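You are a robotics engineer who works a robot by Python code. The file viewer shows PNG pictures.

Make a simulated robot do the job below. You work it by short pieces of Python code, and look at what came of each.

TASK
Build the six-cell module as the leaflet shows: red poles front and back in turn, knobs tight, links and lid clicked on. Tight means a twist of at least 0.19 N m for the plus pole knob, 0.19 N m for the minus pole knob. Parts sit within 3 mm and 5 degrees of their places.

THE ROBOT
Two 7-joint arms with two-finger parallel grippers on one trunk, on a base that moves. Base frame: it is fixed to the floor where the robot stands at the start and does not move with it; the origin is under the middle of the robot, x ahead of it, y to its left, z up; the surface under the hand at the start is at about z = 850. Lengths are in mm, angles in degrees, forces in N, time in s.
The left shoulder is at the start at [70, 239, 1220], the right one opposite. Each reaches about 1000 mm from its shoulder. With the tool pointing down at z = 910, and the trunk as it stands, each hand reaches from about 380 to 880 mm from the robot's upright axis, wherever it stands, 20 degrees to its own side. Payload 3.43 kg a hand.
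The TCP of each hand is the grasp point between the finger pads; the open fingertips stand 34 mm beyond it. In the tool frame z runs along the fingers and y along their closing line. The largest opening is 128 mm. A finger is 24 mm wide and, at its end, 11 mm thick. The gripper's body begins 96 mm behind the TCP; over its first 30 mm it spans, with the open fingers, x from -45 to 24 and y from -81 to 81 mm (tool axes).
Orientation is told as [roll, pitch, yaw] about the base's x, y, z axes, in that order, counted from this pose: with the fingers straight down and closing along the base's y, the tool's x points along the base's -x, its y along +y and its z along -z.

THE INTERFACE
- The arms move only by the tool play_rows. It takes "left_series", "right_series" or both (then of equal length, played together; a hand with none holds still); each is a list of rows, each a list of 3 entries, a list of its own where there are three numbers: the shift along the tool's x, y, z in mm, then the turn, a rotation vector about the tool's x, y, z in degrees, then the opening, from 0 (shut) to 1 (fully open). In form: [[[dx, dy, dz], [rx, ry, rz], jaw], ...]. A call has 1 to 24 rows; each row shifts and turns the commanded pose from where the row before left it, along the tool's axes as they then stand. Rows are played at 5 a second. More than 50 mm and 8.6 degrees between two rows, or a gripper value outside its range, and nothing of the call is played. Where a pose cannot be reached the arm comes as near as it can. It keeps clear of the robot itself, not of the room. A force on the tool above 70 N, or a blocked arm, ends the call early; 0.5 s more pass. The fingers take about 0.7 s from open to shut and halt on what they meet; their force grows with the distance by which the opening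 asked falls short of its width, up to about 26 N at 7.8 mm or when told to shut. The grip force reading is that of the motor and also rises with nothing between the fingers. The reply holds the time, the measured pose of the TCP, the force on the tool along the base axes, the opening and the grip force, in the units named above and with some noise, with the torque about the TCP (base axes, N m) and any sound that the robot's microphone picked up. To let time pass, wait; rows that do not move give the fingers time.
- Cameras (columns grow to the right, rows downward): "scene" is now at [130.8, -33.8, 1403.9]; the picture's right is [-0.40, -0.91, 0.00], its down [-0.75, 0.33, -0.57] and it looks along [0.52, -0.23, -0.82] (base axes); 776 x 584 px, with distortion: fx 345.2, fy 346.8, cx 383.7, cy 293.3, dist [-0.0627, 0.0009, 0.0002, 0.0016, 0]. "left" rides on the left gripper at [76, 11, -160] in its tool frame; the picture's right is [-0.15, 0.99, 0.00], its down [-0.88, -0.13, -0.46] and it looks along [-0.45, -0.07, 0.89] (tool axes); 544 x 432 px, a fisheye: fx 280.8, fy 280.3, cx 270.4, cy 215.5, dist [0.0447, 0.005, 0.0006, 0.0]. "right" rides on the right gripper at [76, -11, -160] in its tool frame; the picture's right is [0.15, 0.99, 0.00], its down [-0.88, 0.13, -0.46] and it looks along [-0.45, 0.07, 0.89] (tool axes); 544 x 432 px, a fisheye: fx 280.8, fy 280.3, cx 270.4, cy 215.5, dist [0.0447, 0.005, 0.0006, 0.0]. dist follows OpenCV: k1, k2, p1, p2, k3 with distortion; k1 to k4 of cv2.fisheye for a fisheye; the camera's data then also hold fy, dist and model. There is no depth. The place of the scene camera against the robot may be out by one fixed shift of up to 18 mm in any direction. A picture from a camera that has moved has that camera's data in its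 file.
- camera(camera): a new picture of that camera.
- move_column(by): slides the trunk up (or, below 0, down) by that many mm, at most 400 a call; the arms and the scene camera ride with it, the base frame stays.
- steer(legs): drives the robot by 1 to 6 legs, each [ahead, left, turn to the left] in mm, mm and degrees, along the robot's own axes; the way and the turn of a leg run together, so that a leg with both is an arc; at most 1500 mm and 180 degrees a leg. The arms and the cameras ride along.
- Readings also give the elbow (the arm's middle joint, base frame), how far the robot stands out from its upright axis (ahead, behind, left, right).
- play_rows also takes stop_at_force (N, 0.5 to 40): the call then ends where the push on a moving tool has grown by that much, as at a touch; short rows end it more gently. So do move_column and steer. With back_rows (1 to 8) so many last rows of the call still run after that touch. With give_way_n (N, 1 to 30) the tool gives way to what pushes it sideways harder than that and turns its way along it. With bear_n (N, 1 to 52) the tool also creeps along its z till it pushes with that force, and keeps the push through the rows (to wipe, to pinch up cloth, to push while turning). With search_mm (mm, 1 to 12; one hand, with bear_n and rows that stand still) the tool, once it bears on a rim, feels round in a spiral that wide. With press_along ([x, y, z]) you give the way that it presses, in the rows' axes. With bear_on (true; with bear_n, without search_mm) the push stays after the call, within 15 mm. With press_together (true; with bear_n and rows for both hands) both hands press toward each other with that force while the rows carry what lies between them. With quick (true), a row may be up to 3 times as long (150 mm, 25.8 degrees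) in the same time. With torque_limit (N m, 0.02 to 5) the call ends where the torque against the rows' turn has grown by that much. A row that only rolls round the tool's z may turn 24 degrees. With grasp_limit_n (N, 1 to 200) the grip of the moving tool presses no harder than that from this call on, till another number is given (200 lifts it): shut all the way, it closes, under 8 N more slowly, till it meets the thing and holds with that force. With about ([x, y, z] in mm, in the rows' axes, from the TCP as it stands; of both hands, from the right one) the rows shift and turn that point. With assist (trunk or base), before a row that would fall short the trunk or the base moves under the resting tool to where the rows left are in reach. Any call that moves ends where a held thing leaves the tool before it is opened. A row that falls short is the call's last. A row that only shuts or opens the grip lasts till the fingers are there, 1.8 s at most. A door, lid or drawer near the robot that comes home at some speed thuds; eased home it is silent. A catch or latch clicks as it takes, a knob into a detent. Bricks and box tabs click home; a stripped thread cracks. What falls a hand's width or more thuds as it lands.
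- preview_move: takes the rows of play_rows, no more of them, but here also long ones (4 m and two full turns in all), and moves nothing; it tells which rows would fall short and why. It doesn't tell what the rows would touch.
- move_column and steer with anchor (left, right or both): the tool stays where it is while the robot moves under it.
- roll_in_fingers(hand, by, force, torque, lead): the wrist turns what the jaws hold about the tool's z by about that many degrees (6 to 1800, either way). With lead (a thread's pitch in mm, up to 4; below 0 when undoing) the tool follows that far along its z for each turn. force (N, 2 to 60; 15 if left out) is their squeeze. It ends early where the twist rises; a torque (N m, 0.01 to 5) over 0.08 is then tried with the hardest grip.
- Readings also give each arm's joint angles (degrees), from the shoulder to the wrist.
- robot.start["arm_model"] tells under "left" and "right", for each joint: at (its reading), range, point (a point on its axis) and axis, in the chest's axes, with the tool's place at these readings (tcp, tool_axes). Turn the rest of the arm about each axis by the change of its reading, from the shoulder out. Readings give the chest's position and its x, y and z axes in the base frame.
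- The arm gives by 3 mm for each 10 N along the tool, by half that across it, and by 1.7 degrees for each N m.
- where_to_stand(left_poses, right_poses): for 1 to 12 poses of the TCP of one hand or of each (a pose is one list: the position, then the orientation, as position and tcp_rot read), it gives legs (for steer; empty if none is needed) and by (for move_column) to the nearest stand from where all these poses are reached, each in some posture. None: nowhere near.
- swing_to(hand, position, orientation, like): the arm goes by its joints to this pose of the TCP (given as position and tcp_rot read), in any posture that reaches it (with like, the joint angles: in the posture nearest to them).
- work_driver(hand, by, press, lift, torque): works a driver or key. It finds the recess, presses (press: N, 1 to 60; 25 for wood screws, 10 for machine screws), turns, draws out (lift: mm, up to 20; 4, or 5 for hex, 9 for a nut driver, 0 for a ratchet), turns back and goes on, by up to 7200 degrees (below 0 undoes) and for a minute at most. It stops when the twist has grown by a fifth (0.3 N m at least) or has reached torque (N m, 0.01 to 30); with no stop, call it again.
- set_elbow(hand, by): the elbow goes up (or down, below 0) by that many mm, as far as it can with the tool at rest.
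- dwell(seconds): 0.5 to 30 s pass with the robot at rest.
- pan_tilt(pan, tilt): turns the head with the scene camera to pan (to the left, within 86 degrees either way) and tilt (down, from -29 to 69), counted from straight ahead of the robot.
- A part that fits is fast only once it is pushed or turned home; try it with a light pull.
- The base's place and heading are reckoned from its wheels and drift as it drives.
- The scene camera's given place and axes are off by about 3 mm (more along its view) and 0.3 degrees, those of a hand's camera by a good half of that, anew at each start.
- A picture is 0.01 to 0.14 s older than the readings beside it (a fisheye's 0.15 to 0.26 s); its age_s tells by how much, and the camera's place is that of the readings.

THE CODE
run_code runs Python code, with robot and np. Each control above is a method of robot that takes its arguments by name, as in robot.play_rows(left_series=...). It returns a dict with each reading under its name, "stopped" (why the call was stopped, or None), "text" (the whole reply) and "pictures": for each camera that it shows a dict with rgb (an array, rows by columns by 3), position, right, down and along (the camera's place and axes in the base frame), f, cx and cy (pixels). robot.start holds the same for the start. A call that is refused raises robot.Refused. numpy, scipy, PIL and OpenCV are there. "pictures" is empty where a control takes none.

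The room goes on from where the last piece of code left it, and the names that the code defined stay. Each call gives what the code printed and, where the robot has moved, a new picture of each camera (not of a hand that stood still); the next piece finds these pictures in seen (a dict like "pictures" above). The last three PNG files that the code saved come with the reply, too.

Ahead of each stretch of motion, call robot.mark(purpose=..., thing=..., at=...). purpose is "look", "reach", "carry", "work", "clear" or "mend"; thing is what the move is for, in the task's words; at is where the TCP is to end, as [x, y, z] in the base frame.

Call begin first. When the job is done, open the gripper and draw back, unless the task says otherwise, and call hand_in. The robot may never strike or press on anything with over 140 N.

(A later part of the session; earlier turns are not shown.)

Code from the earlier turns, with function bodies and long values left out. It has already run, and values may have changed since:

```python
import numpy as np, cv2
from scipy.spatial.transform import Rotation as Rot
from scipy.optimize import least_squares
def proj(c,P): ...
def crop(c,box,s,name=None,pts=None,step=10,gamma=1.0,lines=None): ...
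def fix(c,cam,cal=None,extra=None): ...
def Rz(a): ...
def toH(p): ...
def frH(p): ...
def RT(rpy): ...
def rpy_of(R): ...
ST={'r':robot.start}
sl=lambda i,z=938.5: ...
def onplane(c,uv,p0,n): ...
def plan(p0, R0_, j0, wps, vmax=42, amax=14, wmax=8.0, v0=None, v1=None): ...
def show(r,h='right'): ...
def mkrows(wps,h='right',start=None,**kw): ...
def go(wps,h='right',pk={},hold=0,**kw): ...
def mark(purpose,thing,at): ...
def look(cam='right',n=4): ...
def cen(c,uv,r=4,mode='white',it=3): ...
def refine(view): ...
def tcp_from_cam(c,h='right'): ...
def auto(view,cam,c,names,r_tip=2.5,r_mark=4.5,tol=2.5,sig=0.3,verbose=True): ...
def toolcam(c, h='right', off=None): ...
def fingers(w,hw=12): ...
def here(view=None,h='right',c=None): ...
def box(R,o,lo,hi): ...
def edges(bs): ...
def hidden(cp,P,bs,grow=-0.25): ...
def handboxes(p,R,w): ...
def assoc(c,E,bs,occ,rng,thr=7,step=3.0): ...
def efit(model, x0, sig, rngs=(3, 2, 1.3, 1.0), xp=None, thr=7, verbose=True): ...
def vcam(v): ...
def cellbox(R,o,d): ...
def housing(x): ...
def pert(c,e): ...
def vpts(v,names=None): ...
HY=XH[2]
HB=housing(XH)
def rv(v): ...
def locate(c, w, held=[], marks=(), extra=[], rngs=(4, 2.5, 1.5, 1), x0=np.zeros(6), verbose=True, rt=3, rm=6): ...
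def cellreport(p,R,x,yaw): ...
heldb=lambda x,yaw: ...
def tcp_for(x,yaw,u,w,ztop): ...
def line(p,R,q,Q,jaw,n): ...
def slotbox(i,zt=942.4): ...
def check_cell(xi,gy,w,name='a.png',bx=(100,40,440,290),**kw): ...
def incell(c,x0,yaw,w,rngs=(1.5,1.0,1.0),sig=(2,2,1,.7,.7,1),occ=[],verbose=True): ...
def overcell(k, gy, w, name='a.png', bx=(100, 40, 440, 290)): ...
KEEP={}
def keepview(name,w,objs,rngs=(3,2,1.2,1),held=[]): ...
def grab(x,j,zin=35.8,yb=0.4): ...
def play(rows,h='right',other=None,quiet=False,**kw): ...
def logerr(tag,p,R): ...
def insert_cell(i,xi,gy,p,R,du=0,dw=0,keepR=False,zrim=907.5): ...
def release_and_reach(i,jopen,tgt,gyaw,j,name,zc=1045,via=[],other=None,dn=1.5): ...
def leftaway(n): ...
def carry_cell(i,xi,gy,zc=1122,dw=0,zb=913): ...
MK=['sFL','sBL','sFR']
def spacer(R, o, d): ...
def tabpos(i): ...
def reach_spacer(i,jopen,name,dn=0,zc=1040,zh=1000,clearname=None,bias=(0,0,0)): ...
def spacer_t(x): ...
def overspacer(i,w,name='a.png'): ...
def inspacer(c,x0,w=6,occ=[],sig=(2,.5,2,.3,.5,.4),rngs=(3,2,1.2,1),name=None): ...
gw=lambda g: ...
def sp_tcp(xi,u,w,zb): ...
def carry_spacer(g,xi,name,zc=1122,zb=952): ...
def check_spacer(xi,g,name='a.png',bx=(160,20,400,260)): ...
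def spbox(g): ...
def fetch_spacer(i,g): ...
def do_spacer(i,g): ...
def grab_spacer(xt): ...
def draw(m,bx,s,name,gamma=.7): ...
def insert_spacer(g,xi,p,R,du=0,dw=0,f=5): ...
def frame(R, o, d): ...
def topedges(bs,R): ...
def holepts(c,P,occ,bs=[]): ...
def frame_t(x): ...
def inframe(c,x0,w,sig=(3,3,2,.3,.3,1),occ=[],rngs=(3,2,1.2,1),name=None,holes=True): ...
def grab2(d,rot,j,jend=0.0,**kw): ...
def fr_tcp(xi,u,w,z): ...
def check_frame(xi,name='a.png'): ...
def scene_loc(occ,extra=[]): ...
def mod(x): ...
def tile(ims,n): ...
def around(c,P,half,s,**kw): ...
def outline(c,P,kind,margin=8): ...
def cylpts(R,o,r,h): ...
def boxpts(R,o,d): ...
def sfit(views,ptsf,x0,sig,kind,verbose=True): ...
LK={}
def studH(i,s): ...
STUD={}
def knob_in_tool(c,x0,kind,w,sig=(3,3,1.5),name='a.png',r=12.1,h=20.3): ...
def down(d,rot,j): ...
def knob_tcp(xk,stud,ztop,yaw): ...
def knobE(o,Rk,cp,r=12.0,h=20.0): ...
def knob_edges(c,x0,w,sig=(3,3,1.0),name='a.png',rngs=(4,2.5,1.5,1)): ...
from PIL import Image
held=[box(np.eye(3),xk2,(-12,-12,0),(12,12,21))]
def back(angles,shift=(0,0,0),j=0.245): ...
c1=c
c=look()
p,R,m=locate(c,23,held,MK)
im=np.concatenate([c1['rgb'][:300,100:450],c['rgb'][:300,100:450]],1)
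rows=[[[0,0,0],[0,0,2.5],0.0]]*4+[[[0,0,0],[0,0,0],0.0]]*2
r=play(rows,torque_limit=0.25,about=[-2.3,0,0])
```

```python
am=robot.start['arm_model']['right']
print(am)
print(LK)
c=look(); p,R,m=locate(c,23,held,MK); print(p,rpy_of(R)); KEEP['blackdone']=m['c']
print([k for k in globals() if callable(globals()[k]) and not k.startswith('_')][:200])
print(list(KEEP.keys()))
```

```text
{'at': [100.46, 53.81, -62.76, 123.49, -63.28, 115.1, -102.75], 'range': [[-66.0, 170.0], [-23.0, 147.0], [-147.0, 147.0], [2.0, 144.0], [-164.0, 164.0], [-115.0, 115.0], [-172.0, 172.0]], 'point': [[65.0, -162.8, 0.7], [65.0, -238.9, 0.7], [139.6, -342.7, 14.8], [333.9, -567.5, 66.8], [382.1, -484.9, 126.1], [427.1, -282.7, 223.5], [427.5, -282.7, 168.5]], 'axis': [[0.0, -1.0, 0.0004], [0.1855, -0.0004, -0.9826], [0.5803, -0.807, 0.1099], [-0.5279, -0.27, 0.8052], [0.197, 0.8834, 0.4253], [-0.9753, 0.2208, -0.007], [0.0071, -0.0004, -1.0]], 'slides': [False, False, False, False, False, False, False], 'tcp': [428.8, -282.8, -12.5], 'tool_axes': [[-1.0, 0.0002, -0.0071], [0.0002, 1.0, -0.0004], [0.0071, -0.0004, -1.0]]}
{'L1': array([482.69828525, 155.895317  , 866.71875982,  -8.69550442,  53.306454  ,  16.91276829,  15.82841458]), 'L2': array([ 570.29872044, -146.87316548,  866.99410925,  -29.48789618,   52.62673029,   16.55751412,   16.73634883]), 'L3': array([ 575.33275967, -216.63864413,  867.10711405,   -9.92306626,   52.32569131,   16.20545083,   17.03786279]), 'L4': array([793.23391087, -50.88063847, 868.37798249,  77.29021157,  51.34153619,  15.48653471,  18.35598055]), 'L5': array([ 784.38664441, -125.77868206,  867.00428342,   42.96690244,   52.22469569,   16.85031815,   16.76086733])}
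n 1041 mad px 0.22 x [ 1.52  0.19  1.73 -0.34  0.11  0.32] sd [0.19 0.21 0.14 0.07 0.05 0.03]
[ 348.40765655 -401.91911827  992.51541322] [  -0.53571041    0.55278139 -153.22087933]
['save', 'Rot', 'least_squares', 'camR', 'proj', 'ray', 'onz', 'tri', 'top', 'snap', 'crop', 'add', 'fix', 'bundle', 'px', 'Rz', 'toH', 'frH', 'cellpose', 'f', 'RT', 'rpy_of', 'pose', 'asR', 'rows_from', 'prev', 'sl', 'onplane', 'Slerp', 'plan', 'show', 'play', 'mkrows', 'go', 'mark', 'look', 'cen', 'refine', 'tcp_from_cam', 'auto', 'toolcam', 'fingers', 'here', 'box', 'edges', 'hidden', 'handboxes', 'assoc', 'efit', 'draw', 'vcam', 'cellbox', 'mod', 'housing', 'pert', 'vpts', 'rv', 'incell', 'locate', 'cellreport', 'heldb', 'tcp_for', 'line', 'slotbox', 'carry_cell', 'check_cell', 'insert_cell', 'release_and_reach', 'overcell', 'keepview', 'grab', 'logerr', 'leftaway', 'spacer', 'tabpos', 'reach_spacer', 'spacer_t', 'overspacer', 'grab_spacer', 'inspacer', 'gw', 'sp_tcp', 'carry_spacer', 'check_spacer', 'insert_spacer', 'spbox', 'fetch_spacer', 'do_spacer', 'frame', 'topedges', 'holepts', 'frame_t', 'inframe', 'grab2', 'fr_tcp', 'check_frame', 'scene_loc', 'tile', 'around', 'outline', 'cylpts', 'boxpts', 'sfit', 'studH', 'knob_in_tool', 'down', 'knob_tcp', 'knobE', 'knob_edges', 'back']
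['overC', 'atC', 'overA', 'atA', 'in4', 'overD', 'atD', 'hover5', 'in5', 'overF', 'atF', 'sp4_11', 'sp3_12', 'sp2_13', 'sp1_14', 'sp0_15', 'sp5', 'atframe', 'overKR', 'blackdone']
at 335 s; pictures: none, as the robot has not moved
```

```python
def fk(q,h='right',chest=None):
    am=robot.start['arm_model'][h]; r=ST['r']
    C=np.array(r['chest position'] if chest is None else chest,float); A=np.array(r['chest axes']).T
    P=np.array(am['point'],float); X=np.array(am['axis'],float); X/=np.linalg.norm(X,axis=1)[:,None]
    T=np.array(am['tcp'],float); M=np.array(am['tool_axes'],float).T
    for i in range(7):
        Rr=Rot.from_rotvec(X[i]*np.radians(q[i]-am['at'][i])).as_matrix(); o=P[i].copy()
        P[i+1:]=(P[i+1:]-o)@Rr.T+o; X[i+1:]=X[i+1:]@Rr.T; T=Rr@(T-o)+o; M=Rr@M
    return P@A.T+C,X@A.T,A@T+C,A@M
q0=np.array(r['right_joint angles']); P,X,T,M=fk(q0); print(T,rpy_of(M),P[3],r['right_elbow'])
RNG=np.array(robot.start['arm_model']['right']['range'])
def ik(p,R,ez,q0,h='right',chest=None):
    def f(q):
        P,X,T,M=fk(q,h,chest); return np.r_[T-p,np.degrees(Rot.from_matrix(R.T@M).as_rotvec())*3,(P[3][2]-ez)*0.2,(q-q0)*1e-3]
    rg=np.array(robot.start['arm_model'][h]['range'])
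    s=least_squares(f,np.clip(q0,rg[:,0]+.1,rg[:,1]-.1),bounds=(rg[:,0],rg[:,1])); return s.x,np.abs(s.fun[:6]).max()
zz=np.arange(880,1179,4.); ww=np.arange(-258,166,4.); ww[-1]=165
BOARD=np.array([frH([199+0.4925*(z-910),w,z]) for z in zz for w in ww])
from scipy.spatial import cKDTree
BT=cKDTree(BOARD)
def clear(q,h='right',chest=None):
    P,X,T,M=fk(q,h,chest); W=P[5]
    fa=np.array([W-X[4]*t for t in np.arange(0,330,10)]); d=BT.query(fa)[0]
    ha=np.array([W+M[:,2]*t for t in np.arange(0,240,10)]); d2=BT.query(ha)[0]
    return d.min().round(0),int(d.argmin()*10),d2.min().round(0),BT.query(P[3])[0].round(0)
for k,psi in (('L5',-137),('L4',-102.7),('L3',-9.9)):
    for z in (935,895):
        for ez in (1080,1120,1160,1200,1230):
            q,e=ik(np.array([LK[k][0],LK[k][1],z]),RT([0,0,psi]),ez,np.array([110,40,-60,60,-60,100,0.]))
            print(k,z,ez,q.round(0),round(e,1),fk(q)[0][3].round(0),clear(q))
```

```text
[ 343.25709887 -400.18909724  997.56996709] [  -0.01715072    0.37406665 -153.30451329] [ 161.49686407 -658.07767468 1108.27465704] [163.0, -657.5, 1109.2]
Traceback (most recent call last):
  File "code107", line 30, in <module>
    print(k,z,ez,q.round(0),round(e,1),fk(q)[0][3].round(0),clear(q))
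                                                            ~~~~~^^^
  File "code107", line 25, in clear
    return d.min().round(0),int(d.argmin()*10),d2.min().round(0),BT.query(P[3])[0].round(0)
                                                                 ^^^^^^^^^^^^^^^^^^^^^^^
AttributeError: 'float' object has no attribute 'round'
at 335 s; pictures: none, as the robot has not moved
```

```python
def clear(q,h='right',chest=None):
    P,X,T,M=fk(q,h,chest); W=P[5]
    fa=np.array([W-X[4]*t for t in np.arange(0,330,10)]); d=BT.query(fa)[0]
    ha=np.array([W+M[:,2]*t for t in np.arange(0,240,10)]); d2=BT.query(ha)[0]
    return round(d.min()),int(d.argmin()*10),round(d2.min()),round(BT.query(P[3])[0])
for k,psi in (('L5',-137),('L4',-102.7),('L3',-9.9)):
    for z in (935,895):
        for ez in (1080,1120,1160,1200,1230):
            q,e=ik(np.array([LK[k][0],LK[k][1],z]),RT([0,0,psi]),ez,np.array([110,40,-60,60,-60,100,0.]))
            print(k,z,ez,q.round(0),round(e,1),fk(q)[0][3].round(0),clear(q))
s=look('scene'); Image.fromarray(s['rgb']).resize((1552,1168),Image.BICUBIC).save('c.png')
```

```text
L5 935 1080 [  82.    8.  -55.   48. -119.  108.  -11.] 0.0 [ 495. -275. 1080.] (60, 90, 95, 194)
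L5 935 1120 [  89.   11.  -76.   48. -100.  100.   -8.] 0.0 [ 495. -293. 1120.] (60, 80, 95, 209)
L5 935 1160 [ 96.  12. -95.  48. -83.  91.  -7.] 0.0 [ 492. -296. 1160.] (64, 70, 95, 228)
L5 935 1200 [ 103.   10. -114.   48.  -66.   83.  -10.] 0.0 [ 488. -286. 1200.] (70, 70, 95, 251)
L5 935 1230 [ 108.    7. -131.   48.  -50.   76.  -14.] 0.0 [ 483. -267. 1230.] (76, 60, 95, 272)
L5 895 1080 [  83.   11.  -68.   49. -109.  100.   -8.] 0.0 [ 493. -290. 1080.] (47, 100, 96, 193)
L5 895 1120 [ 90.  12. -87.  49. -92.  92.  -7.] 0.0 [ 494. -299. 1120.] (49, 90, 96, 208)
L5 895 1160 [  97.   12. -106.   49.  -76.   84.   -8.] 0.0 [ 493. -294. 1160.] (54, 80, 96, 228)
L5 895 1200 [ 103.    8. -126.   49.  -57.   75.  -11.] 0.0 [ 489. -275. 1200.] (63, 70, 96, 252)
L5 895 1230 [ 108.    3. -145.   49.  -37.   69.  -18.] 0.0 [ 484. -245. 1230.] (72, 60, 96, 275)
L4 935 1080 [  81.   -6.  -33.   35. -146.  110.  -52.] 0.0 [ 491. -173. 1080.] (124, 150, 170, 213)
L4 935 1120 [  88.   -0.  -69.   35. -108.  100.  -44.] 0.0 [ 497. -206. 1120.] (114, 140, 170, 221)
L4 935 1160 [ 96.   1. -97.  35. -81.  91. -44.] 0.0 [ 495. -211. 1160.] (120, 130, 170, 239)
L4 935 1200 [ 103.   -3. -127.   35.  -51.   82.  -48.] 0.0 [ 488. -194. 1200.] (134, 110, 170, 266)
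L4 935 1230 [ 108.   -6. -147.   36.  -30.   76.  -53.] 0.7 [ 481. -175. 1222.] (145, 90, 170, 285)
L4 895 1080 [  82.   -1.  -58.   36. -121.  102.  -46.] 0.0 [ 495. -201. 1080.] (103, 160, 171, 206)
L4 895 1120 [ 90.   1. -86.  36. -93.  92. -43.] 0.0 [ 498. -215. 1120.] (104, 140, 171, 219)
L4 895 1160 [  97.   -0. -113.   36.  -67.   83.  -44.] 0.0 [ 495. -208. 1160.] (115, 130, 171, 240)
L4 895 1200 [ 104.   -6. -147.   36.  -32.   74.  -52.] 0.1 [ 486. -175. 1199.] (136, 100, 171, 271)
L4 895 1230 [ 106.   -6. -147.   39.  -32.   72.  -52.] 1.9 [ 485. -179. 1207.] (135, 100, 169, 274)
L3 935 1080 [  81.   41.  -70.  108.  -92.  106. -105.] 0.0 [ 410. -497. 1080.] (172, 0, 71, 233)
L3 935 1120 [  89.   43.  -81.  108.  -88.   99. -105.] 0.0 [ 406. -505. 1120.] (172, 0, 71, 253)
L3 935 1160 [  97.   43.  -92.  108.  -84.   91. -105.] 0.0 [ 402. -507. 1160.] (172, 0, 71, 274)
L3 935 1200 [ 105.   42. -103.  108.  -80.   84. -106.] 0.0 [ 398. -503. 1200.] (172, 0, 71, 296)
L3 935 1230 [ 111.   41. -111.  108.  -77.   79. -108.] 0.0 [ 394. -496. 1230.] (172, 0, 71, 313)
L3 895 1080 [  82.   42.  -77.  108.  -93.   99. -105.] 0.0 [ 404. -504. 1080.] (155, 0, 53, 237)
L3 895 1120 [  90.   43.  -88.  108.  -89.   92. -105.] 0.0 [ 404. -508. 1120.] (155, 0, 53, 255)
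L3 895 1160 [  98.   43.  -99.  108.  -86.   85. -105.] 0.0 [ 403. -506. 1160.] (155, 0, 53, 273)
L3 895 1200 [ 105.   41. -110.  108.  -82.   77. -106.] 0.0 [ 401. -498. 1200.] (155, 0, 53, 293)
L3 895 1230 [ 111.   39. -118.  108.  -79.   72. -107.] 0.0 [ 400. -488. 1230.] (155, 0, 53, 309)
at 335 s; pictures: c.png
```

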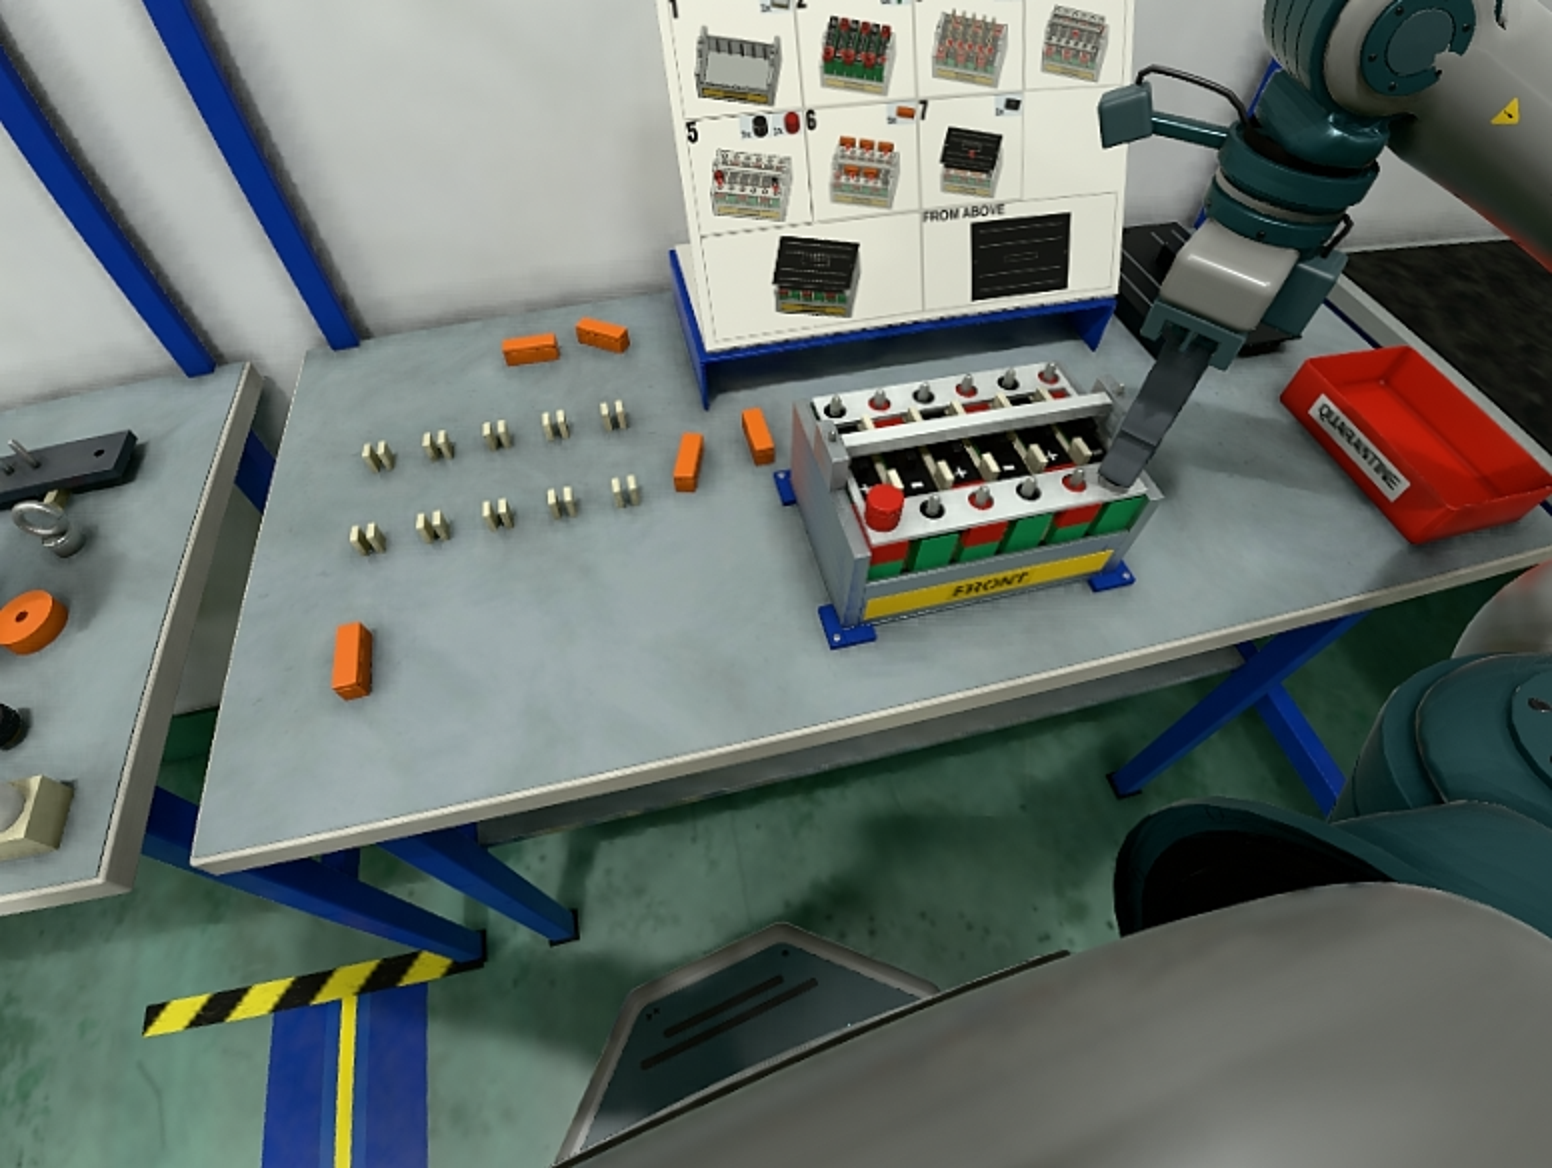

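```python
for cz in (1119,1219,1269,1319):
  ch=[3,0,cz]
  for k,psi in (('L5',-137),('L4',-102.7)):
    for de in (0,50,80,110):
        ez=(cz+1131)/2+de
        q,e=ik(np.array([LK[k][0],LK[k][1],894]),RT([0,0,psi]),ez,np.array([110,40,-60,60,-60,100,0.]),chest=ch)
        print(cz,k,ez,q.round(0),round(e,1),fk(q,chest=ch)[0][3].round(0),clear(q,chest=ch))
sc=fix(s,'scene')
P,X,T,M=fk(q0); W=P[5]+(np.array(r['right_position'])-T)
pts=[]
cp=np.array(sc['position'])
for t in (0,40,80,120,160):
    o=W-X[4]*t; n=np.cross(o-cp,X[4]); n/=np.linalg.norm(n)
    pts+=[o+n*a for a in (-60,-50,-40,0,40,50,60)]
for w in (165,):
    pts+=[frH([199+0.4925*(z-910),w,z]) for z in range(910,1179,20)]
crop(sc,(300,0,776,220),3,name='a.png',pts=np.array(pts))
```

```text
1119 L5 1125.0 [ 91.  12. -90.  48. -90.  91.  -7.] 0.0 [ 494. -298. 1125.] (49, 90, 96, 211)
1119 L5 1175.0 [  99.   11. -113.   49.  -69.   80.   -9.] 0.0 [ 491. -288. 1175.] (57, 80, 96, 237)
1119 L5 1205.0 [ 104.    8. -129.   49.  -53.   74.  -12.] 0.0 [ 488. -270. 1205.] (64, 70, 96, 256)
1119 L5 1235.0 [ 109.    3. -147.   49.  -35.   68.  -19.] 0.2 [ 483. -241. 1232.] (73, 60, 96, 277)
1119 L4 1125.0 [ 91.   1. -90.  35. -90.  91. -43.] 0.0 [ 497. -214. 1125.] (105, 140, 171, 222)
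1119 L4 1175.0 [ 100.   -2. -125.   35.  -55.   79.  -47.] 0.0 [ 492. -198. 1175.] (122, 120, 171, 251)
1119 L4 1205.0 [ 105.   -6. -147.   36.  -32.   73.  -52.] 0.5 [ 485. -176. 1200.] (135, 100, 170, 271)
1119 L4 1235.0 [ 106.   -6. -147.   39.  -32.   71.  -51.] 2.3 [ 484. -180. 1207.] (135, 100, 168, 275)
1219 L5 1175.0 [ 84.  11. -94.  46. -90.  82.  -8.] 0.0 [ 492. -290. 1175.] (55, 80, 96, 236)
1219 L5 1225.0 [  93.    9. -120.   46.  -66.   71.  -10.] 0.0 [ 496. -275. 1225.] (63, 70, 96, 257)
1219 L5 1255.0 [  98.    4. -138.   46.  -47.   64.  -15.] 0.0 [ 496. -251. 1255.] (70, 70, 96, 274)
1219 L5 1285.0 [ 100.    2. -147.   47.  -38.   61.  -18.] 0.9 [ 495. -238. 1269.] (74, 60, 95, 283)
1219 L4 1175.0 [ 84.  -1. -96.  31. -88.  82. -45.] 0.0 [ 494. -201. 1175.] (117, 130, 171, 249)
1219 L4 1225.0 [  94.   -6. -142.   31.  -40.   69.  -51.] 0.0 [ 493. -173. 1225.] (136, 100, 171, 276)
1219 L4 1255.0 [  96.   -6. -147.   34.  -35.   66.  -52.] 1.7 [ 492. -173. 1237.] (138, 100, 169, 282)
1219 L4 1285.0 [  97.   -6. -147.   37.  -36.   65.  -51.] 3.4 [ 493. -178. 1245.] (137, 100, 167, 284)
1269 L5 1200.0 [ 81.   9. -97.  42. -90.  78. -10.] 0.0 [ 490. -277. 1200.] (60, 80, 96, 250)
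1269 L5 1250.0 [  90.    6. -127.   42.  -61.   66.  -13.] 0.0 [ 497. -257. 1250.] (67, 70, 96, 270)
1269 L5 1280.0 [  95.    1. -147.   42.  -39.   60.  -19.] 0.2 [ 498. -230. 1277.] (75, 60, 96, 286)
1269 L5 1310.0 [  95.    2. -147.   44.  -40.   58.  -18.] 1.6 [ 498. -234. 1282.] (76, 60, 94, 287)
1269 L4 1200.0 [  82.   -4. -103.   24.  -82.   77.  -49.] 0.0 [ 488. -177. 1200.] (128, 110, 171, 269)
1269 L4 1250.0 [  90.   -8. -147.   28.  -36.   66.  -53.] 1.4 [ 490. -163. 1239.] (140, 90, 169, 287)
1269 L4 1280.0 [  91.   -7. -147.   31.  -37.   64.  -52.] 3.1 [ 492. -169. 1250.] (140, 90, 167, 289)
1269 L4 1310.0 [  92.   -6. -147.   34.  -37.   62.  -51.] 4.7 [ 493. -174. 1258.] (139, 90, 166, 290)
1319 L5 1225.0 [  78.    6. -101.   35.  -87.   73.  -14.] 0.0 [ 487. -255. 1225.] (66, 70, 96, 268)
1319 L5 1275.0 [  87.    1. -142.   35.  -44.   61.  -20.] 0.0 [ 495. -224. 1275.] (76, 60, 96, 288)
1319 L5 1305.0 [  89.    0. -147.   37.  -40.   58.  -20.] 1.4 [ 496. -223. 1285.] (77, 60, 95, 292)
1319 L5 1335.0 [  90.    1. -147.   40.  -41.   56.  -19.] 2.8 [ 497. -227. 1291.] (77, 50, 93, 293)
1319 L4 1225.0 [  80.  -11. -147.   13.  -37.   69.  -58.] 2.2 [ 475. -140. 1222.] (146, 80, 168, 297)
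1319 L4 1275.0 [  84.   -9. -147.   23.  -38.   64.  -55.] 4.2 [ 484. -157. 1249.] (143, 80, 166, 297)
1319 L4 1305.0 [  85.   -8. -147.   27.  -38.   61.  -53.] 5.6 [ 487. -164. 1259.] (142, 80, 165, 298)
1319 L4 1335.0 [  87.   -7. -147.   30.  -39.   60.  -52.] 6.9 [ 489. -169. 1268.] (142, 80, 163, 299)
at 335 s; pictures: a.png
```

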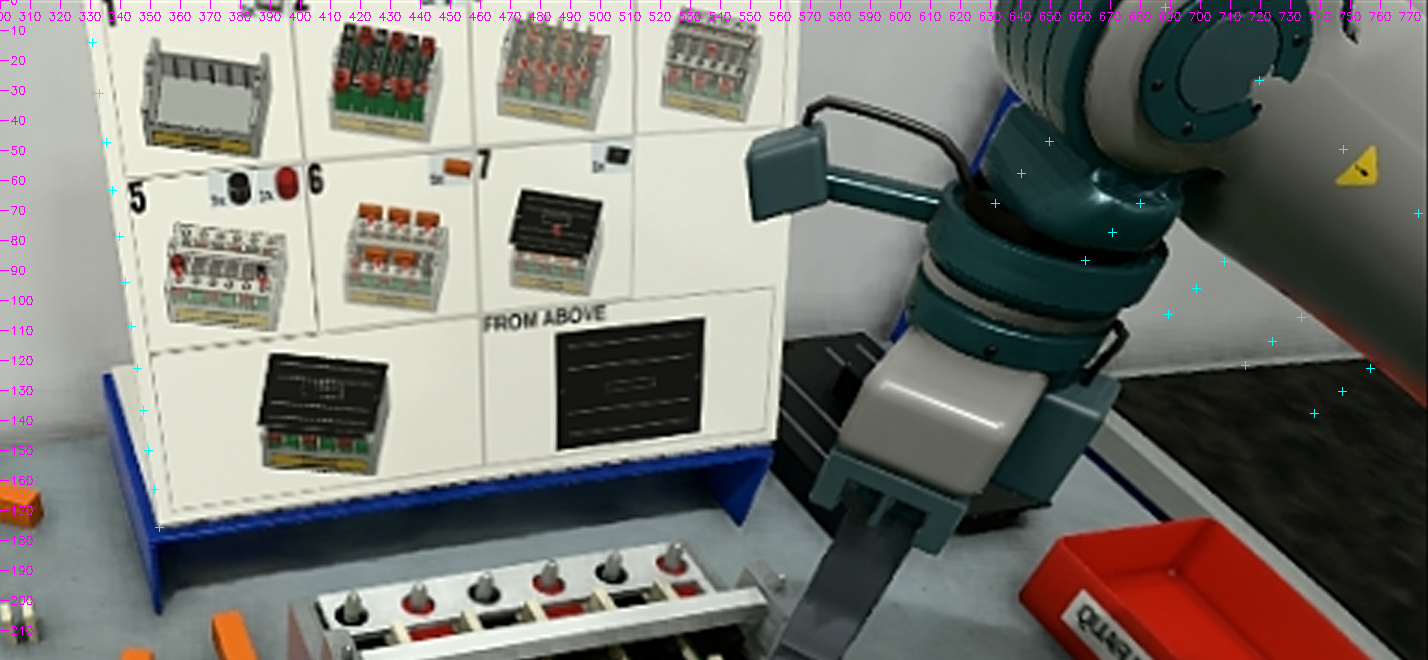

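```python
def reach_link(k,psi,via=[],j=0.26,z=932,j0=None,lift=None,**kw):
    p0,R0_=here(); L=LK[k]
    wps=[(p0+[0,0,lift or 45],R0_,j0 or j,25)]+via+[(np.array([L[0],L[1],z]),psi,j,0)]
    return mkrows(wps,start=(p0,R0_),**kw)
mark('clear','black knob',[348,-402,1038])
r=play([[[0,0,0],[0,0,0],0.26]])
L=LK['L3']
rows=reach_link('L3',-189.9,via=[(np.array([L[0]-12,L[1]-8,1035.]),-186,0.26,45)])
print(len(rows),robot.preview_move(right_series=rows)['text'][:300])
p0,R0_=here(); 
pp=p0.copy();RR=R0_.copy()
for d,w,j in rows: pp=pp+RR@np.array(d); RR=RR@rv(w); print(toH(pp).round(0),rpy_of(RR).round(0))
```

```text
t 336.1 pos [348.5, -400.8, 995.0] rot [-0.3, 0.2, -154.0] F [-0.7, 0.4, -0.5] M [-0.02, -0.01, 0.02] w 33.0 g 0.0 stop None
    right joints allow a turn about the tool's z of: [130.0, -200.0]
12 every row is in reach
[ -55.  -89. 1008.] [  -0.    0. -154.]
[ -51.  -84. 1034.] [  -0.    0. -154.]
[ -28.  -58. 1039.] [  -0.    0. -159.]
[  -1.  -26. 1038.] [  -0.    0. -164.]
[  25.    5. 1038.] [  -0.    0. -168.]
[  52.   37. 1037.] [  -0.    0. -173.]
[  79.   68. 1036.] [  -0.    0. -178.]
[ 105.  100. 1034.] [ -0.   0. 177.]
[ 125.  123. 1011.] [  0.   0. 173.]
[131. 129. 972.] [  0.   0. 172.]
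[134. 132. 946.] [  0.   0. 171.]
[135. 133. 932.] [  0.   0. 170.]
at 336 s; pictures: scene, right
```

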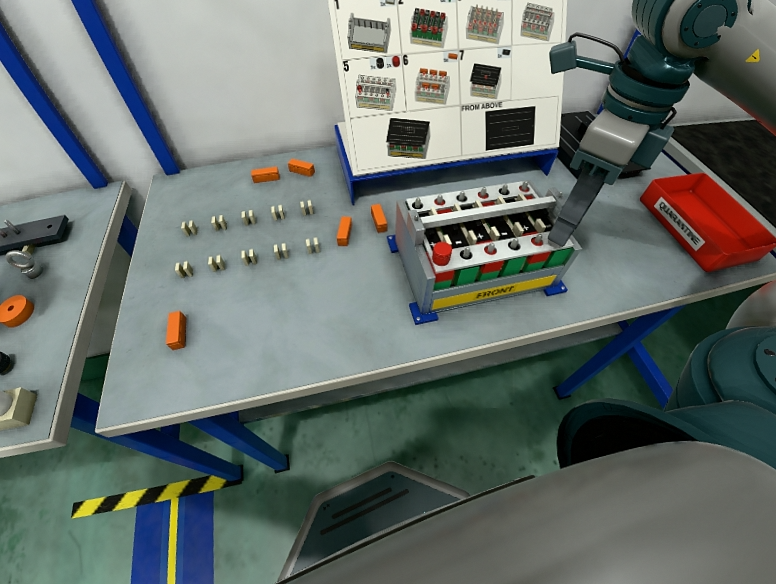

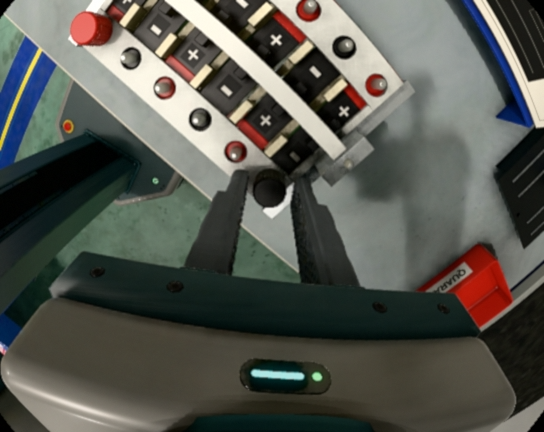

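```python
mark('reach','link',[L[0],L[1],895])
r=play(rows)
c=look(); p,R=tcp_from_cam(c); print(p,rpy_of(R))
ct=toolcam(c); x0=R.T@(L[:3]-p); print(x0)
around(ct,x0,70,7,name='a.png',gamma=.8)
```

```text
t 339.0 pos [574.7, -214.4, 931.5] rot [0.3, 0.1, 170.0] F [-0.9, -0.9, -0.6] M [0.0, 0.03, 0.03] w 33.0 g 0.0 stop None
    right joints allow a turn about the tool's z of: [90.0, -240.0]
[ 575.98581526 -216.51810677  930.77925921] [  0.10043236   0.10595334 170.04111515]
[-0.74011312  0.12005407 63.67119364]
at 339 s; pictures: scene, right, a.png
```

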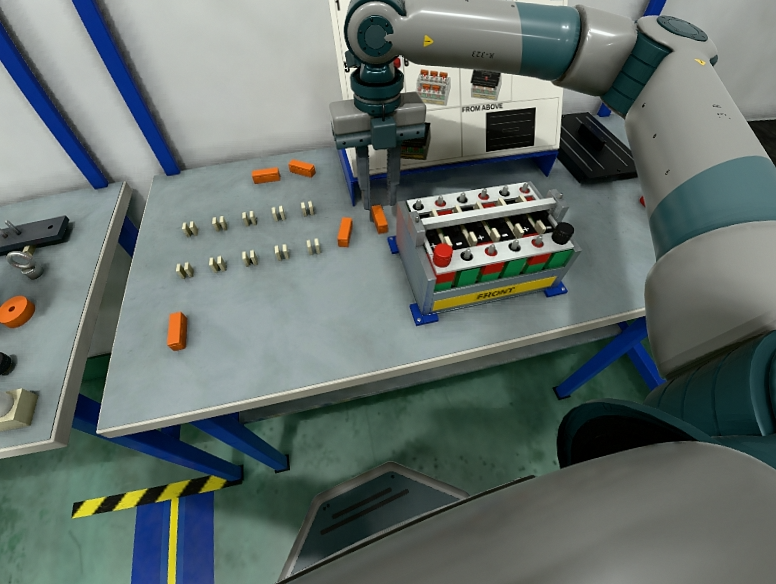

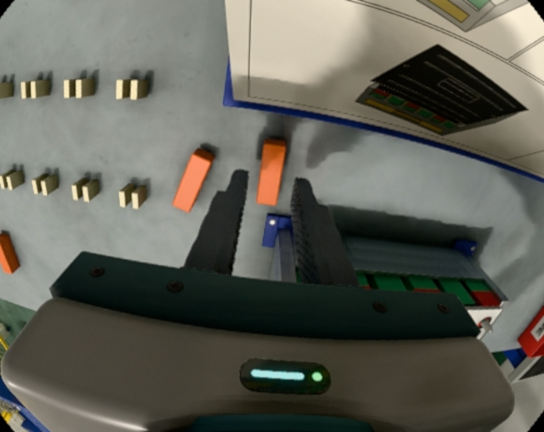

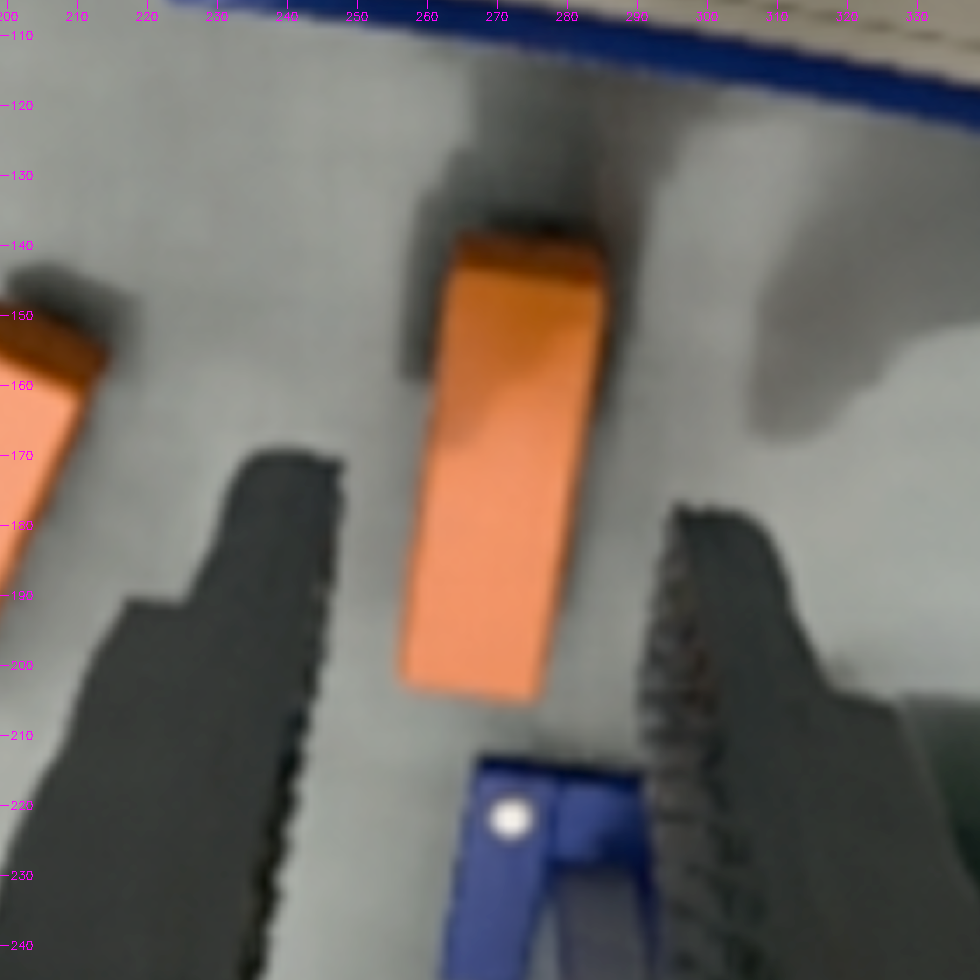

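```python
p,R,m=locate(c,33,[],MK); print(p,rpy_of(R)); cL=m['c']; KEEP['overL3']=cL
occ=handboxes(p,R,33)
def lbox(x,d): return box(Rz(x[3]),x[:3],(-d[0]/2,-d[1]/2,-d[2]),(d[0]/2,d[1]/2,0))
print({k:(type(v)) for k,v in list(KEEP.items())[:3]})
vs=[]
for k,v in KEEP.items():
    cc=v if isinstance(v,dict) else v[0]
    if 'position' not in cc: cc=cc['c']
    print(k,np.round(cc['position']),proj(cc,LK['L3'][:3]).round(0),proj(cc,LK['L2'][:3]).round(0))
```

```text
n 123 mad px 0.13 x [-0.71 -1.33  0.39 -0.01  0.05  0.08] sd [0.46 0.53 0.64 0.11 0.1  0.09]
{'sBL': [-0.5, 1.7]}
[ 577.05081473 -215.68995932  929.80917222] [  0.02367682   0.10785049 170.08977687]
{'overC': <class 'tuple'>, 'atC': <class 'tuple'>, 'overA': <class 'tuple'>}
overC [ 458.  126. 1162.] [359. 319.] [361. 286.]
atC [ 455.  123. 1134.] [363. 331.] [367. 298.]
overA [ 661.   56. 1160.] [34. 43.] [79. 23.]
atA [ 662.   53. 1136.] [22. 42.] [69. 19.]
in4 [ 418. -263. 1139.] [428.  42.] [423. -26.]
overD [ 387.  226. 1161.] [379. 353.] [385. 329.]
atD [ 386.  225. 1133.] [385. 364.] [392. 341.]
hover5 [ 332. -374. 1199.] [381. 254.] [422. 248.]
in5 [ 332. -373. 1138.] [393. 281.] [438. 274.]
overF [ 475. -386. 1158.] [419. 167.] [467. 162.]
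atF [ 475. -389. 1133.] [431. 175.] [480. 170.]
sp4_11 [ 558.  -91. 1159.] [151. 106.] [214.  95.]
sp3_12 [ 570.  -35. 1160.] [106. 103.] [163.  90.]
sp2_13 [ 578.   19. 1161.] [ 69. 104.] [117.  89.]
sp1_14 [ 590.   70. 1161.] [ 40. 101.] [81. 86.]
sp0_15 [ 599.  125. 1161.] [  6. 104.] [41. 89.]
sp5 [ 357. -395. 1142.] [411. 263.] [454. 256.]
atframe [ 339. -504. 1061.] [ 527. -177.] [ 508. -226.]
overKR [ 674.  -82. 1084.] [163. 236.] [146. 165.]
blackdone [ 411. -360. 1153.] [ 249. -117.] [ 190. -137.]
overL3 [ 653. -218. 1090.] [270. 177.] [190. 185.]
at 339 s; pictures: none, as the robot has not moved
```

```python
def kc(k):
    v=KEEP[k]; cc=v if isinstance(v,dict) else v[0]
    return cc if 'position' in cc else cc['c']
names=['sp4_11','sp3_12','overKR','overL3']
def mdl(x):
    bs=[lbox([x[0],x[1],x[6],x[2]],x[7:10]),lbox([x[3],x[4],x[6],x[5]],x[7:10])]
    out=[]
    for i,k in enumerate(names):
        v=KEEP[k]; oc=(v[1] if isinstance(v,tuple) else occ if k=='overL3' else [])
        out.append(dict(c=pert(kc(k),np.r_[x[10+3*i:13+3*i],0,0,0]),bs=bs,occ=oc+HB))
    return out
x0=np.r_[LK['L3'][[0,1,3]],LK['L2'][[0,1,3]],867,52,16,19.5,np.zeros(12)]
x=efit(mdl,x0,[3,3,3,3,3,3,3,3,3,3]+[.5]*12)
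m=mdl(x)
ims=[]
for i,mm in enumerate(m):
    u=proj(mm['c'],(LK['L3'][:3]+LK['L2'][:3])/2).round().astype(int)
    draw(mm,(u[0]-75,u[1]-55,u[0]+75,u[1]+55),5,'t.png'); ims.append(np.array(Image.open('t.png').convert('RGB')))
import os; os.remove('t.png')
Image.fromarray(np.concatenate([np.concatenate(ims[:2],1),np.concatenate(ims[2:],1)],0)).save('a.png')
```

```text
n 462 mad px 0.13 x [ 575.12 -216.93   -9.43  569.91 -147.28  -29.32  867.47   53.41   17.36   20.27   -1.18    0.49    0.18   -1.14    0.42   -0.26    0.43   -2.89   -0.18
    0.32    1.28   -0.1 ] sd [0.3  0.39 0.23 0.3  0.28 0.19 0.75 0.21 0.09 0.25 0.28 0.32 0.41 0.33 0.32 0.39 0.33 0.29 0.39 0.39 0.3  0.4 ]
at 339 s; pictures: a.png
```

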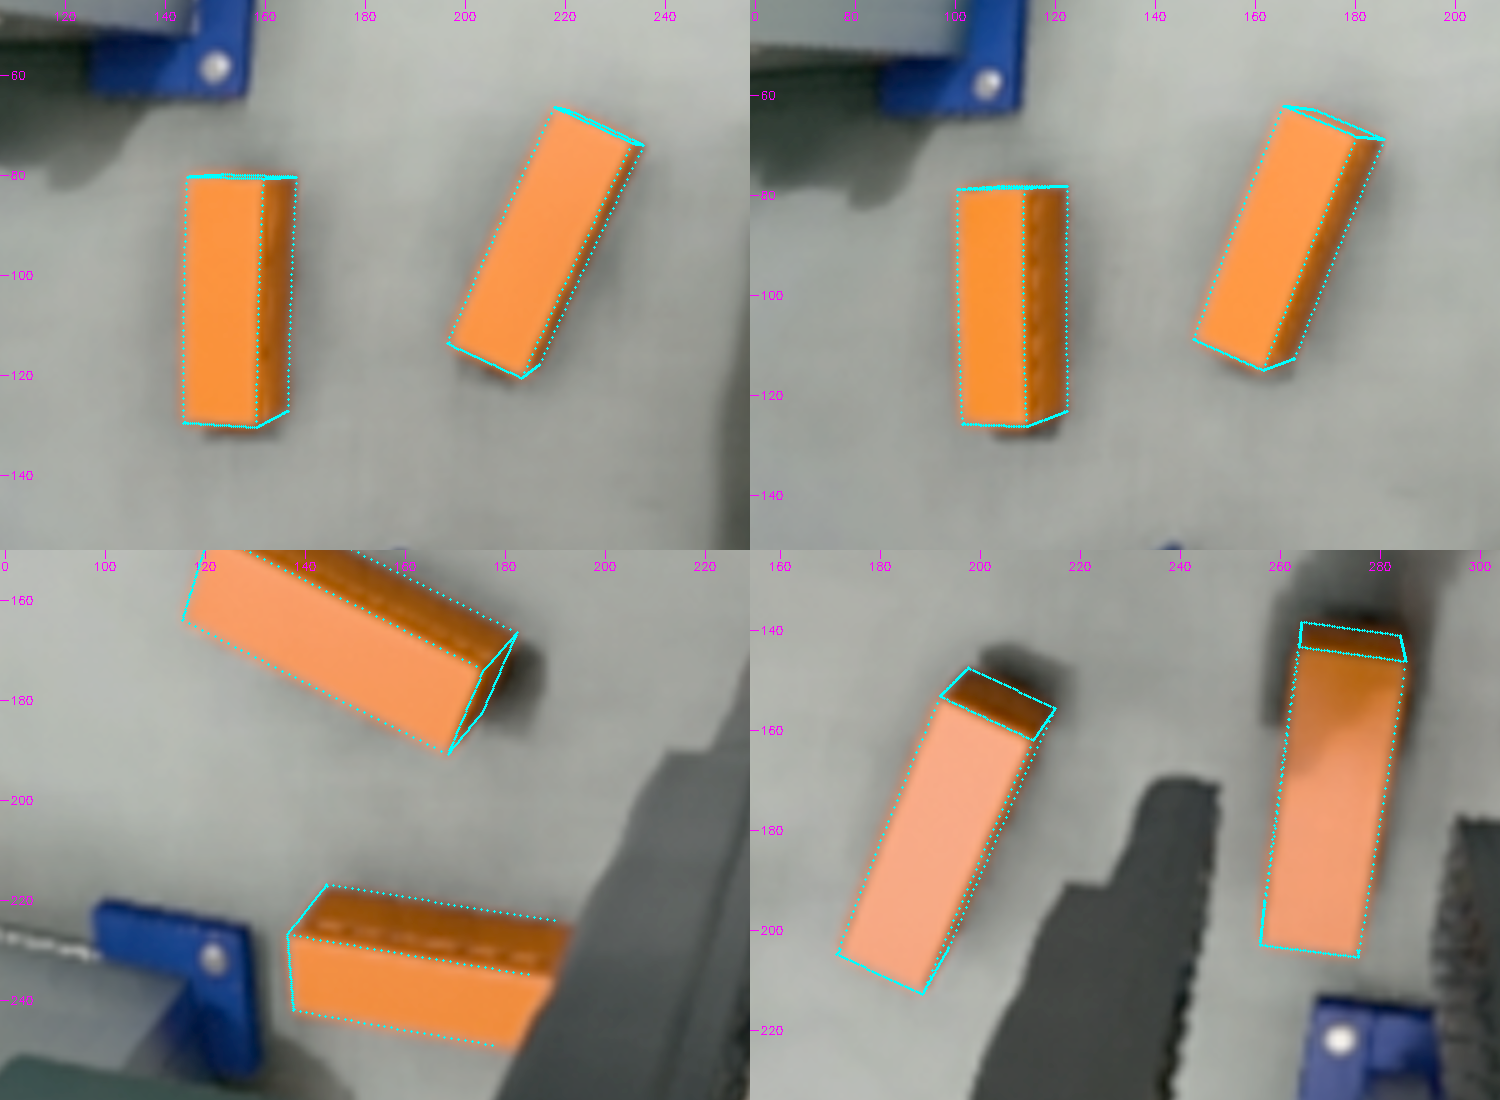

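```python
LD=(53.4,17.4,20.2)
LK['L3'][:4]=[575.1,-216.9,867.5,-9.4]; LK['L2'][:4]=[569.9,-147.3,867.5,-29.3]
def tlink(x,Rt=np.eye(3)):
    # link in the tool frame: top centre x[:3], turn x[3] about tool z, optional tilt x[4] about tool y
    Rk=Rt@Rz(x[3])
    if len(x)>4: Rk=Rk@rv([0,x[4],0])
    return box(Rk,x[:3],(-LD[0]/2,-LD[1]/2,0),(LD[0]/2,LD[1]/2,LD[2]))
def link_t(c,x0,w,sig=(3,3,1.0,3),name='a.png',rngs=(5,3,1.5,1),half=62):
    ct=toolcam(c); hb=[(a,b,h-[0,1.0,0]) for a,b,h in handboxes(np.zeros(3),np.eye(3),w)]
    mf=lambda x:[dict(c=ct,bs=[tlink(x)],occ=hb)]
    x=efit(mf,x0,sig,rngs,thr=5)
    u=proj(ct,x[:3]).round().astype(int); draw(mf(x)[0],(u[0]-half,u[1]-half,u[0]+half,u[1]+half),6,name); return x
def link_guess(k,p,R):
    L=LK[k]; a=R.T@Rz(L[3])[:,0]; a=a*np.sign(a[0]); return np.r_[R.T@(L[:3]-p),np.degrees(np.arctan2(a[1],a[0]))]
x0=link_guess('L3',p,R); print(x0)
xl=link_t(c,x0,33)
r=down([xl[0],xl[1]-0.6,xl[2]-26.5],[0,0,xl[3]],0.21)
c=look(); xl=link_t(c,[0,0.6,26.5,0],27); print(tcp_from_cam(c)[0])
```

```text
[-1.83073634  1.50198263 62.30646252 -0.51026855]
n 71 mad px 0.19 x [-0.57  1.1  62.79 -1.08] sd [0.32 0.1  0.8  0.36]
t 340.1 pos [574.6, -216.5, 897.2] rot [0.2, 0.0, 171.3] F [-0.8, 0.1, -0.1] M [0.01, 0.01, -0.02] w 27.1 g 0.1 stop None
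    right joints allow a turn about the tool's z of: [90.0, -240.0]
n 77 mad px 0.25 x [-0.27  0.03 26.8  -0.78] sd [0.31 0.09 0.7  0.31]
[ 574.63256186 -216.14163489  895.38532996]
at 340 s; pictures: scene, right, a.png
```

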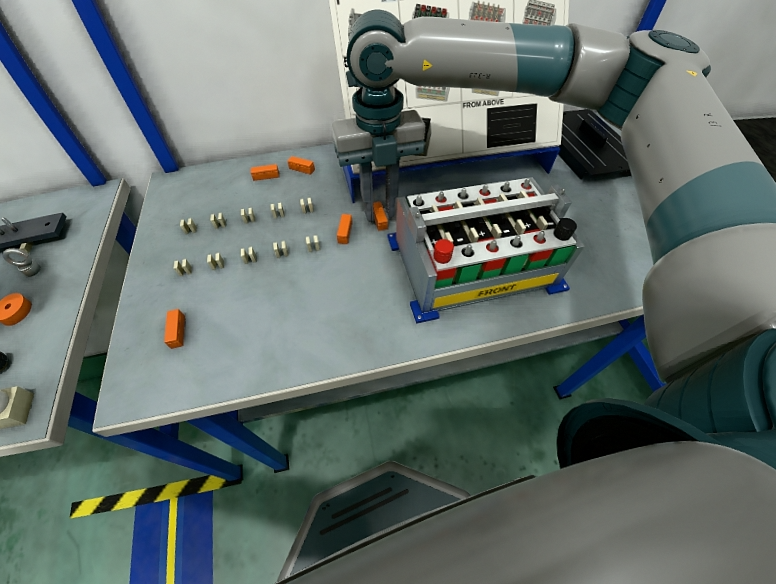

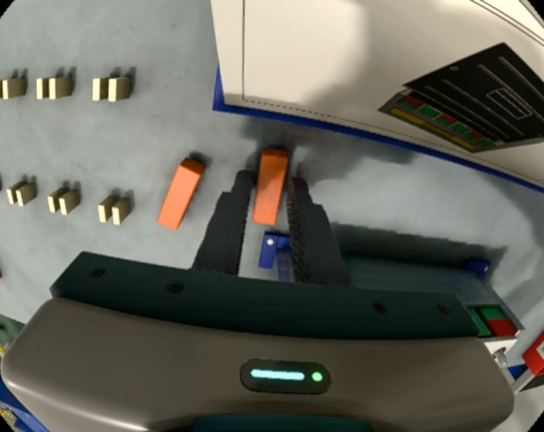

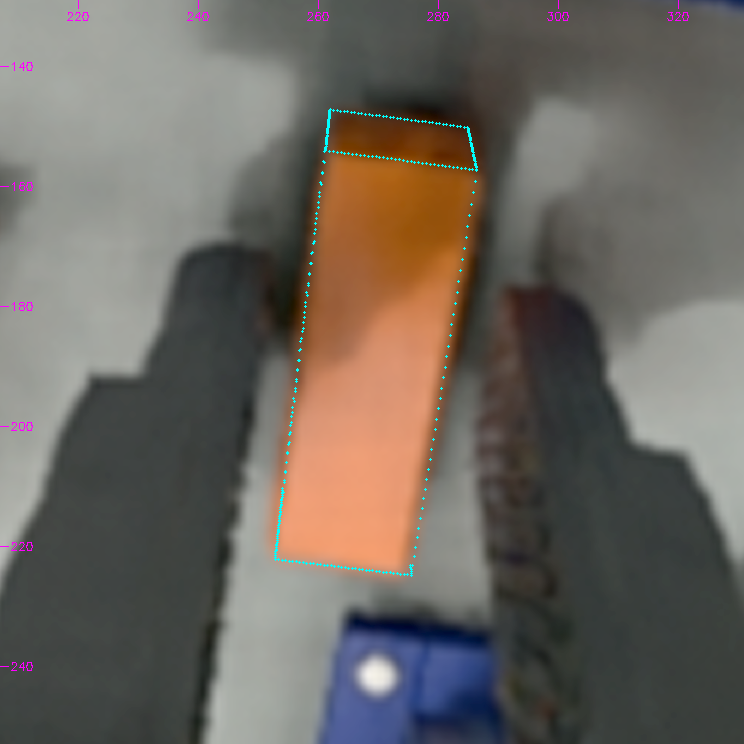

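```python
r=play([[[0,-0.4,0.6],[0,0,-0.4],0.15],[[0,0,0],[0,0,0],0.0]])
c=look(); xl=link_t(c,[0,0.6,26.5,0],r['right_width']+1); print(tcp_from_cam(c)[0])
def link_target(a,b,s):
    A=np.array(STUD[a,s][:2]);B=np.array(STUD[b,s][:2]); d=A-B
    return (A+B)/2, HY+np.degrees(np.arctan2(d[1],d[0]))   # centre in H, heading of the long axis in base
for t in ((2,3,-1),(4,5,-1),(1,2,1),(3,4,1),(5,6,1)): print(t,link_target(*t),np.linalg.norm(STUD[t[0],t[2]]-STUD[t[1],t[2]]))
def link_tcp(xl,t,ztop):
    cen_,hd=link_target(*t); Q=RT([0,0,hd-180])@Rz(-xl[3]); return frH([cen_[0],cen_[1],ztop])-Q@xl[:3],Q
print(link_tcp(xl,(2,3,-1),985)[0],rpy_of(link_tcp(xl,(2,3,-1),985)[1]))
```

```text
t 340.6 pos [575.1, -216.9, 896.9] rot [0.3, 0.0, 171.6] F [-0.6, -0.2, 1.6] M [0.01, -0.07, 0.0] w 17.4 g 25.8 stop None
    right joints allow a turn about the tool's z of: [90.0, -240.0]
n 38 mad px 0.12 x [-0.27  0.2  26.08  0.08] sd [0.32 0.15 0.72 0.41]
[ 575.44279362 -216.69162743  894.68345539]
(2, 3, -1) (array([-55.40897421,  36.31355026]), np.float64(79.35505859391442)) 35.59994867057931
(4, 5, -1) (array([-54.78316847, -36.05583668]), np.float64(78.88174210938475)) 36.934345725370626
(1, 2, 1) (array([54.84915785, 72.37037211]), np.float64(79.35151853605193)) 35.40904576350089
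(3, 4, 1) (array([55.05804584,  0.36065861]), np.float64(81.28493708550067)) 36.49117209950218
(5, 6, 1) (array([ 55.06574845, -72.01723164]), np.float64(79.43888151884127)) 35.96633318618959
[ 370.08895831 -277.29556595 1011.07961137] [   0.            0.         -100.56888443]
at 341 s; pictures: scene, right, a.png
```

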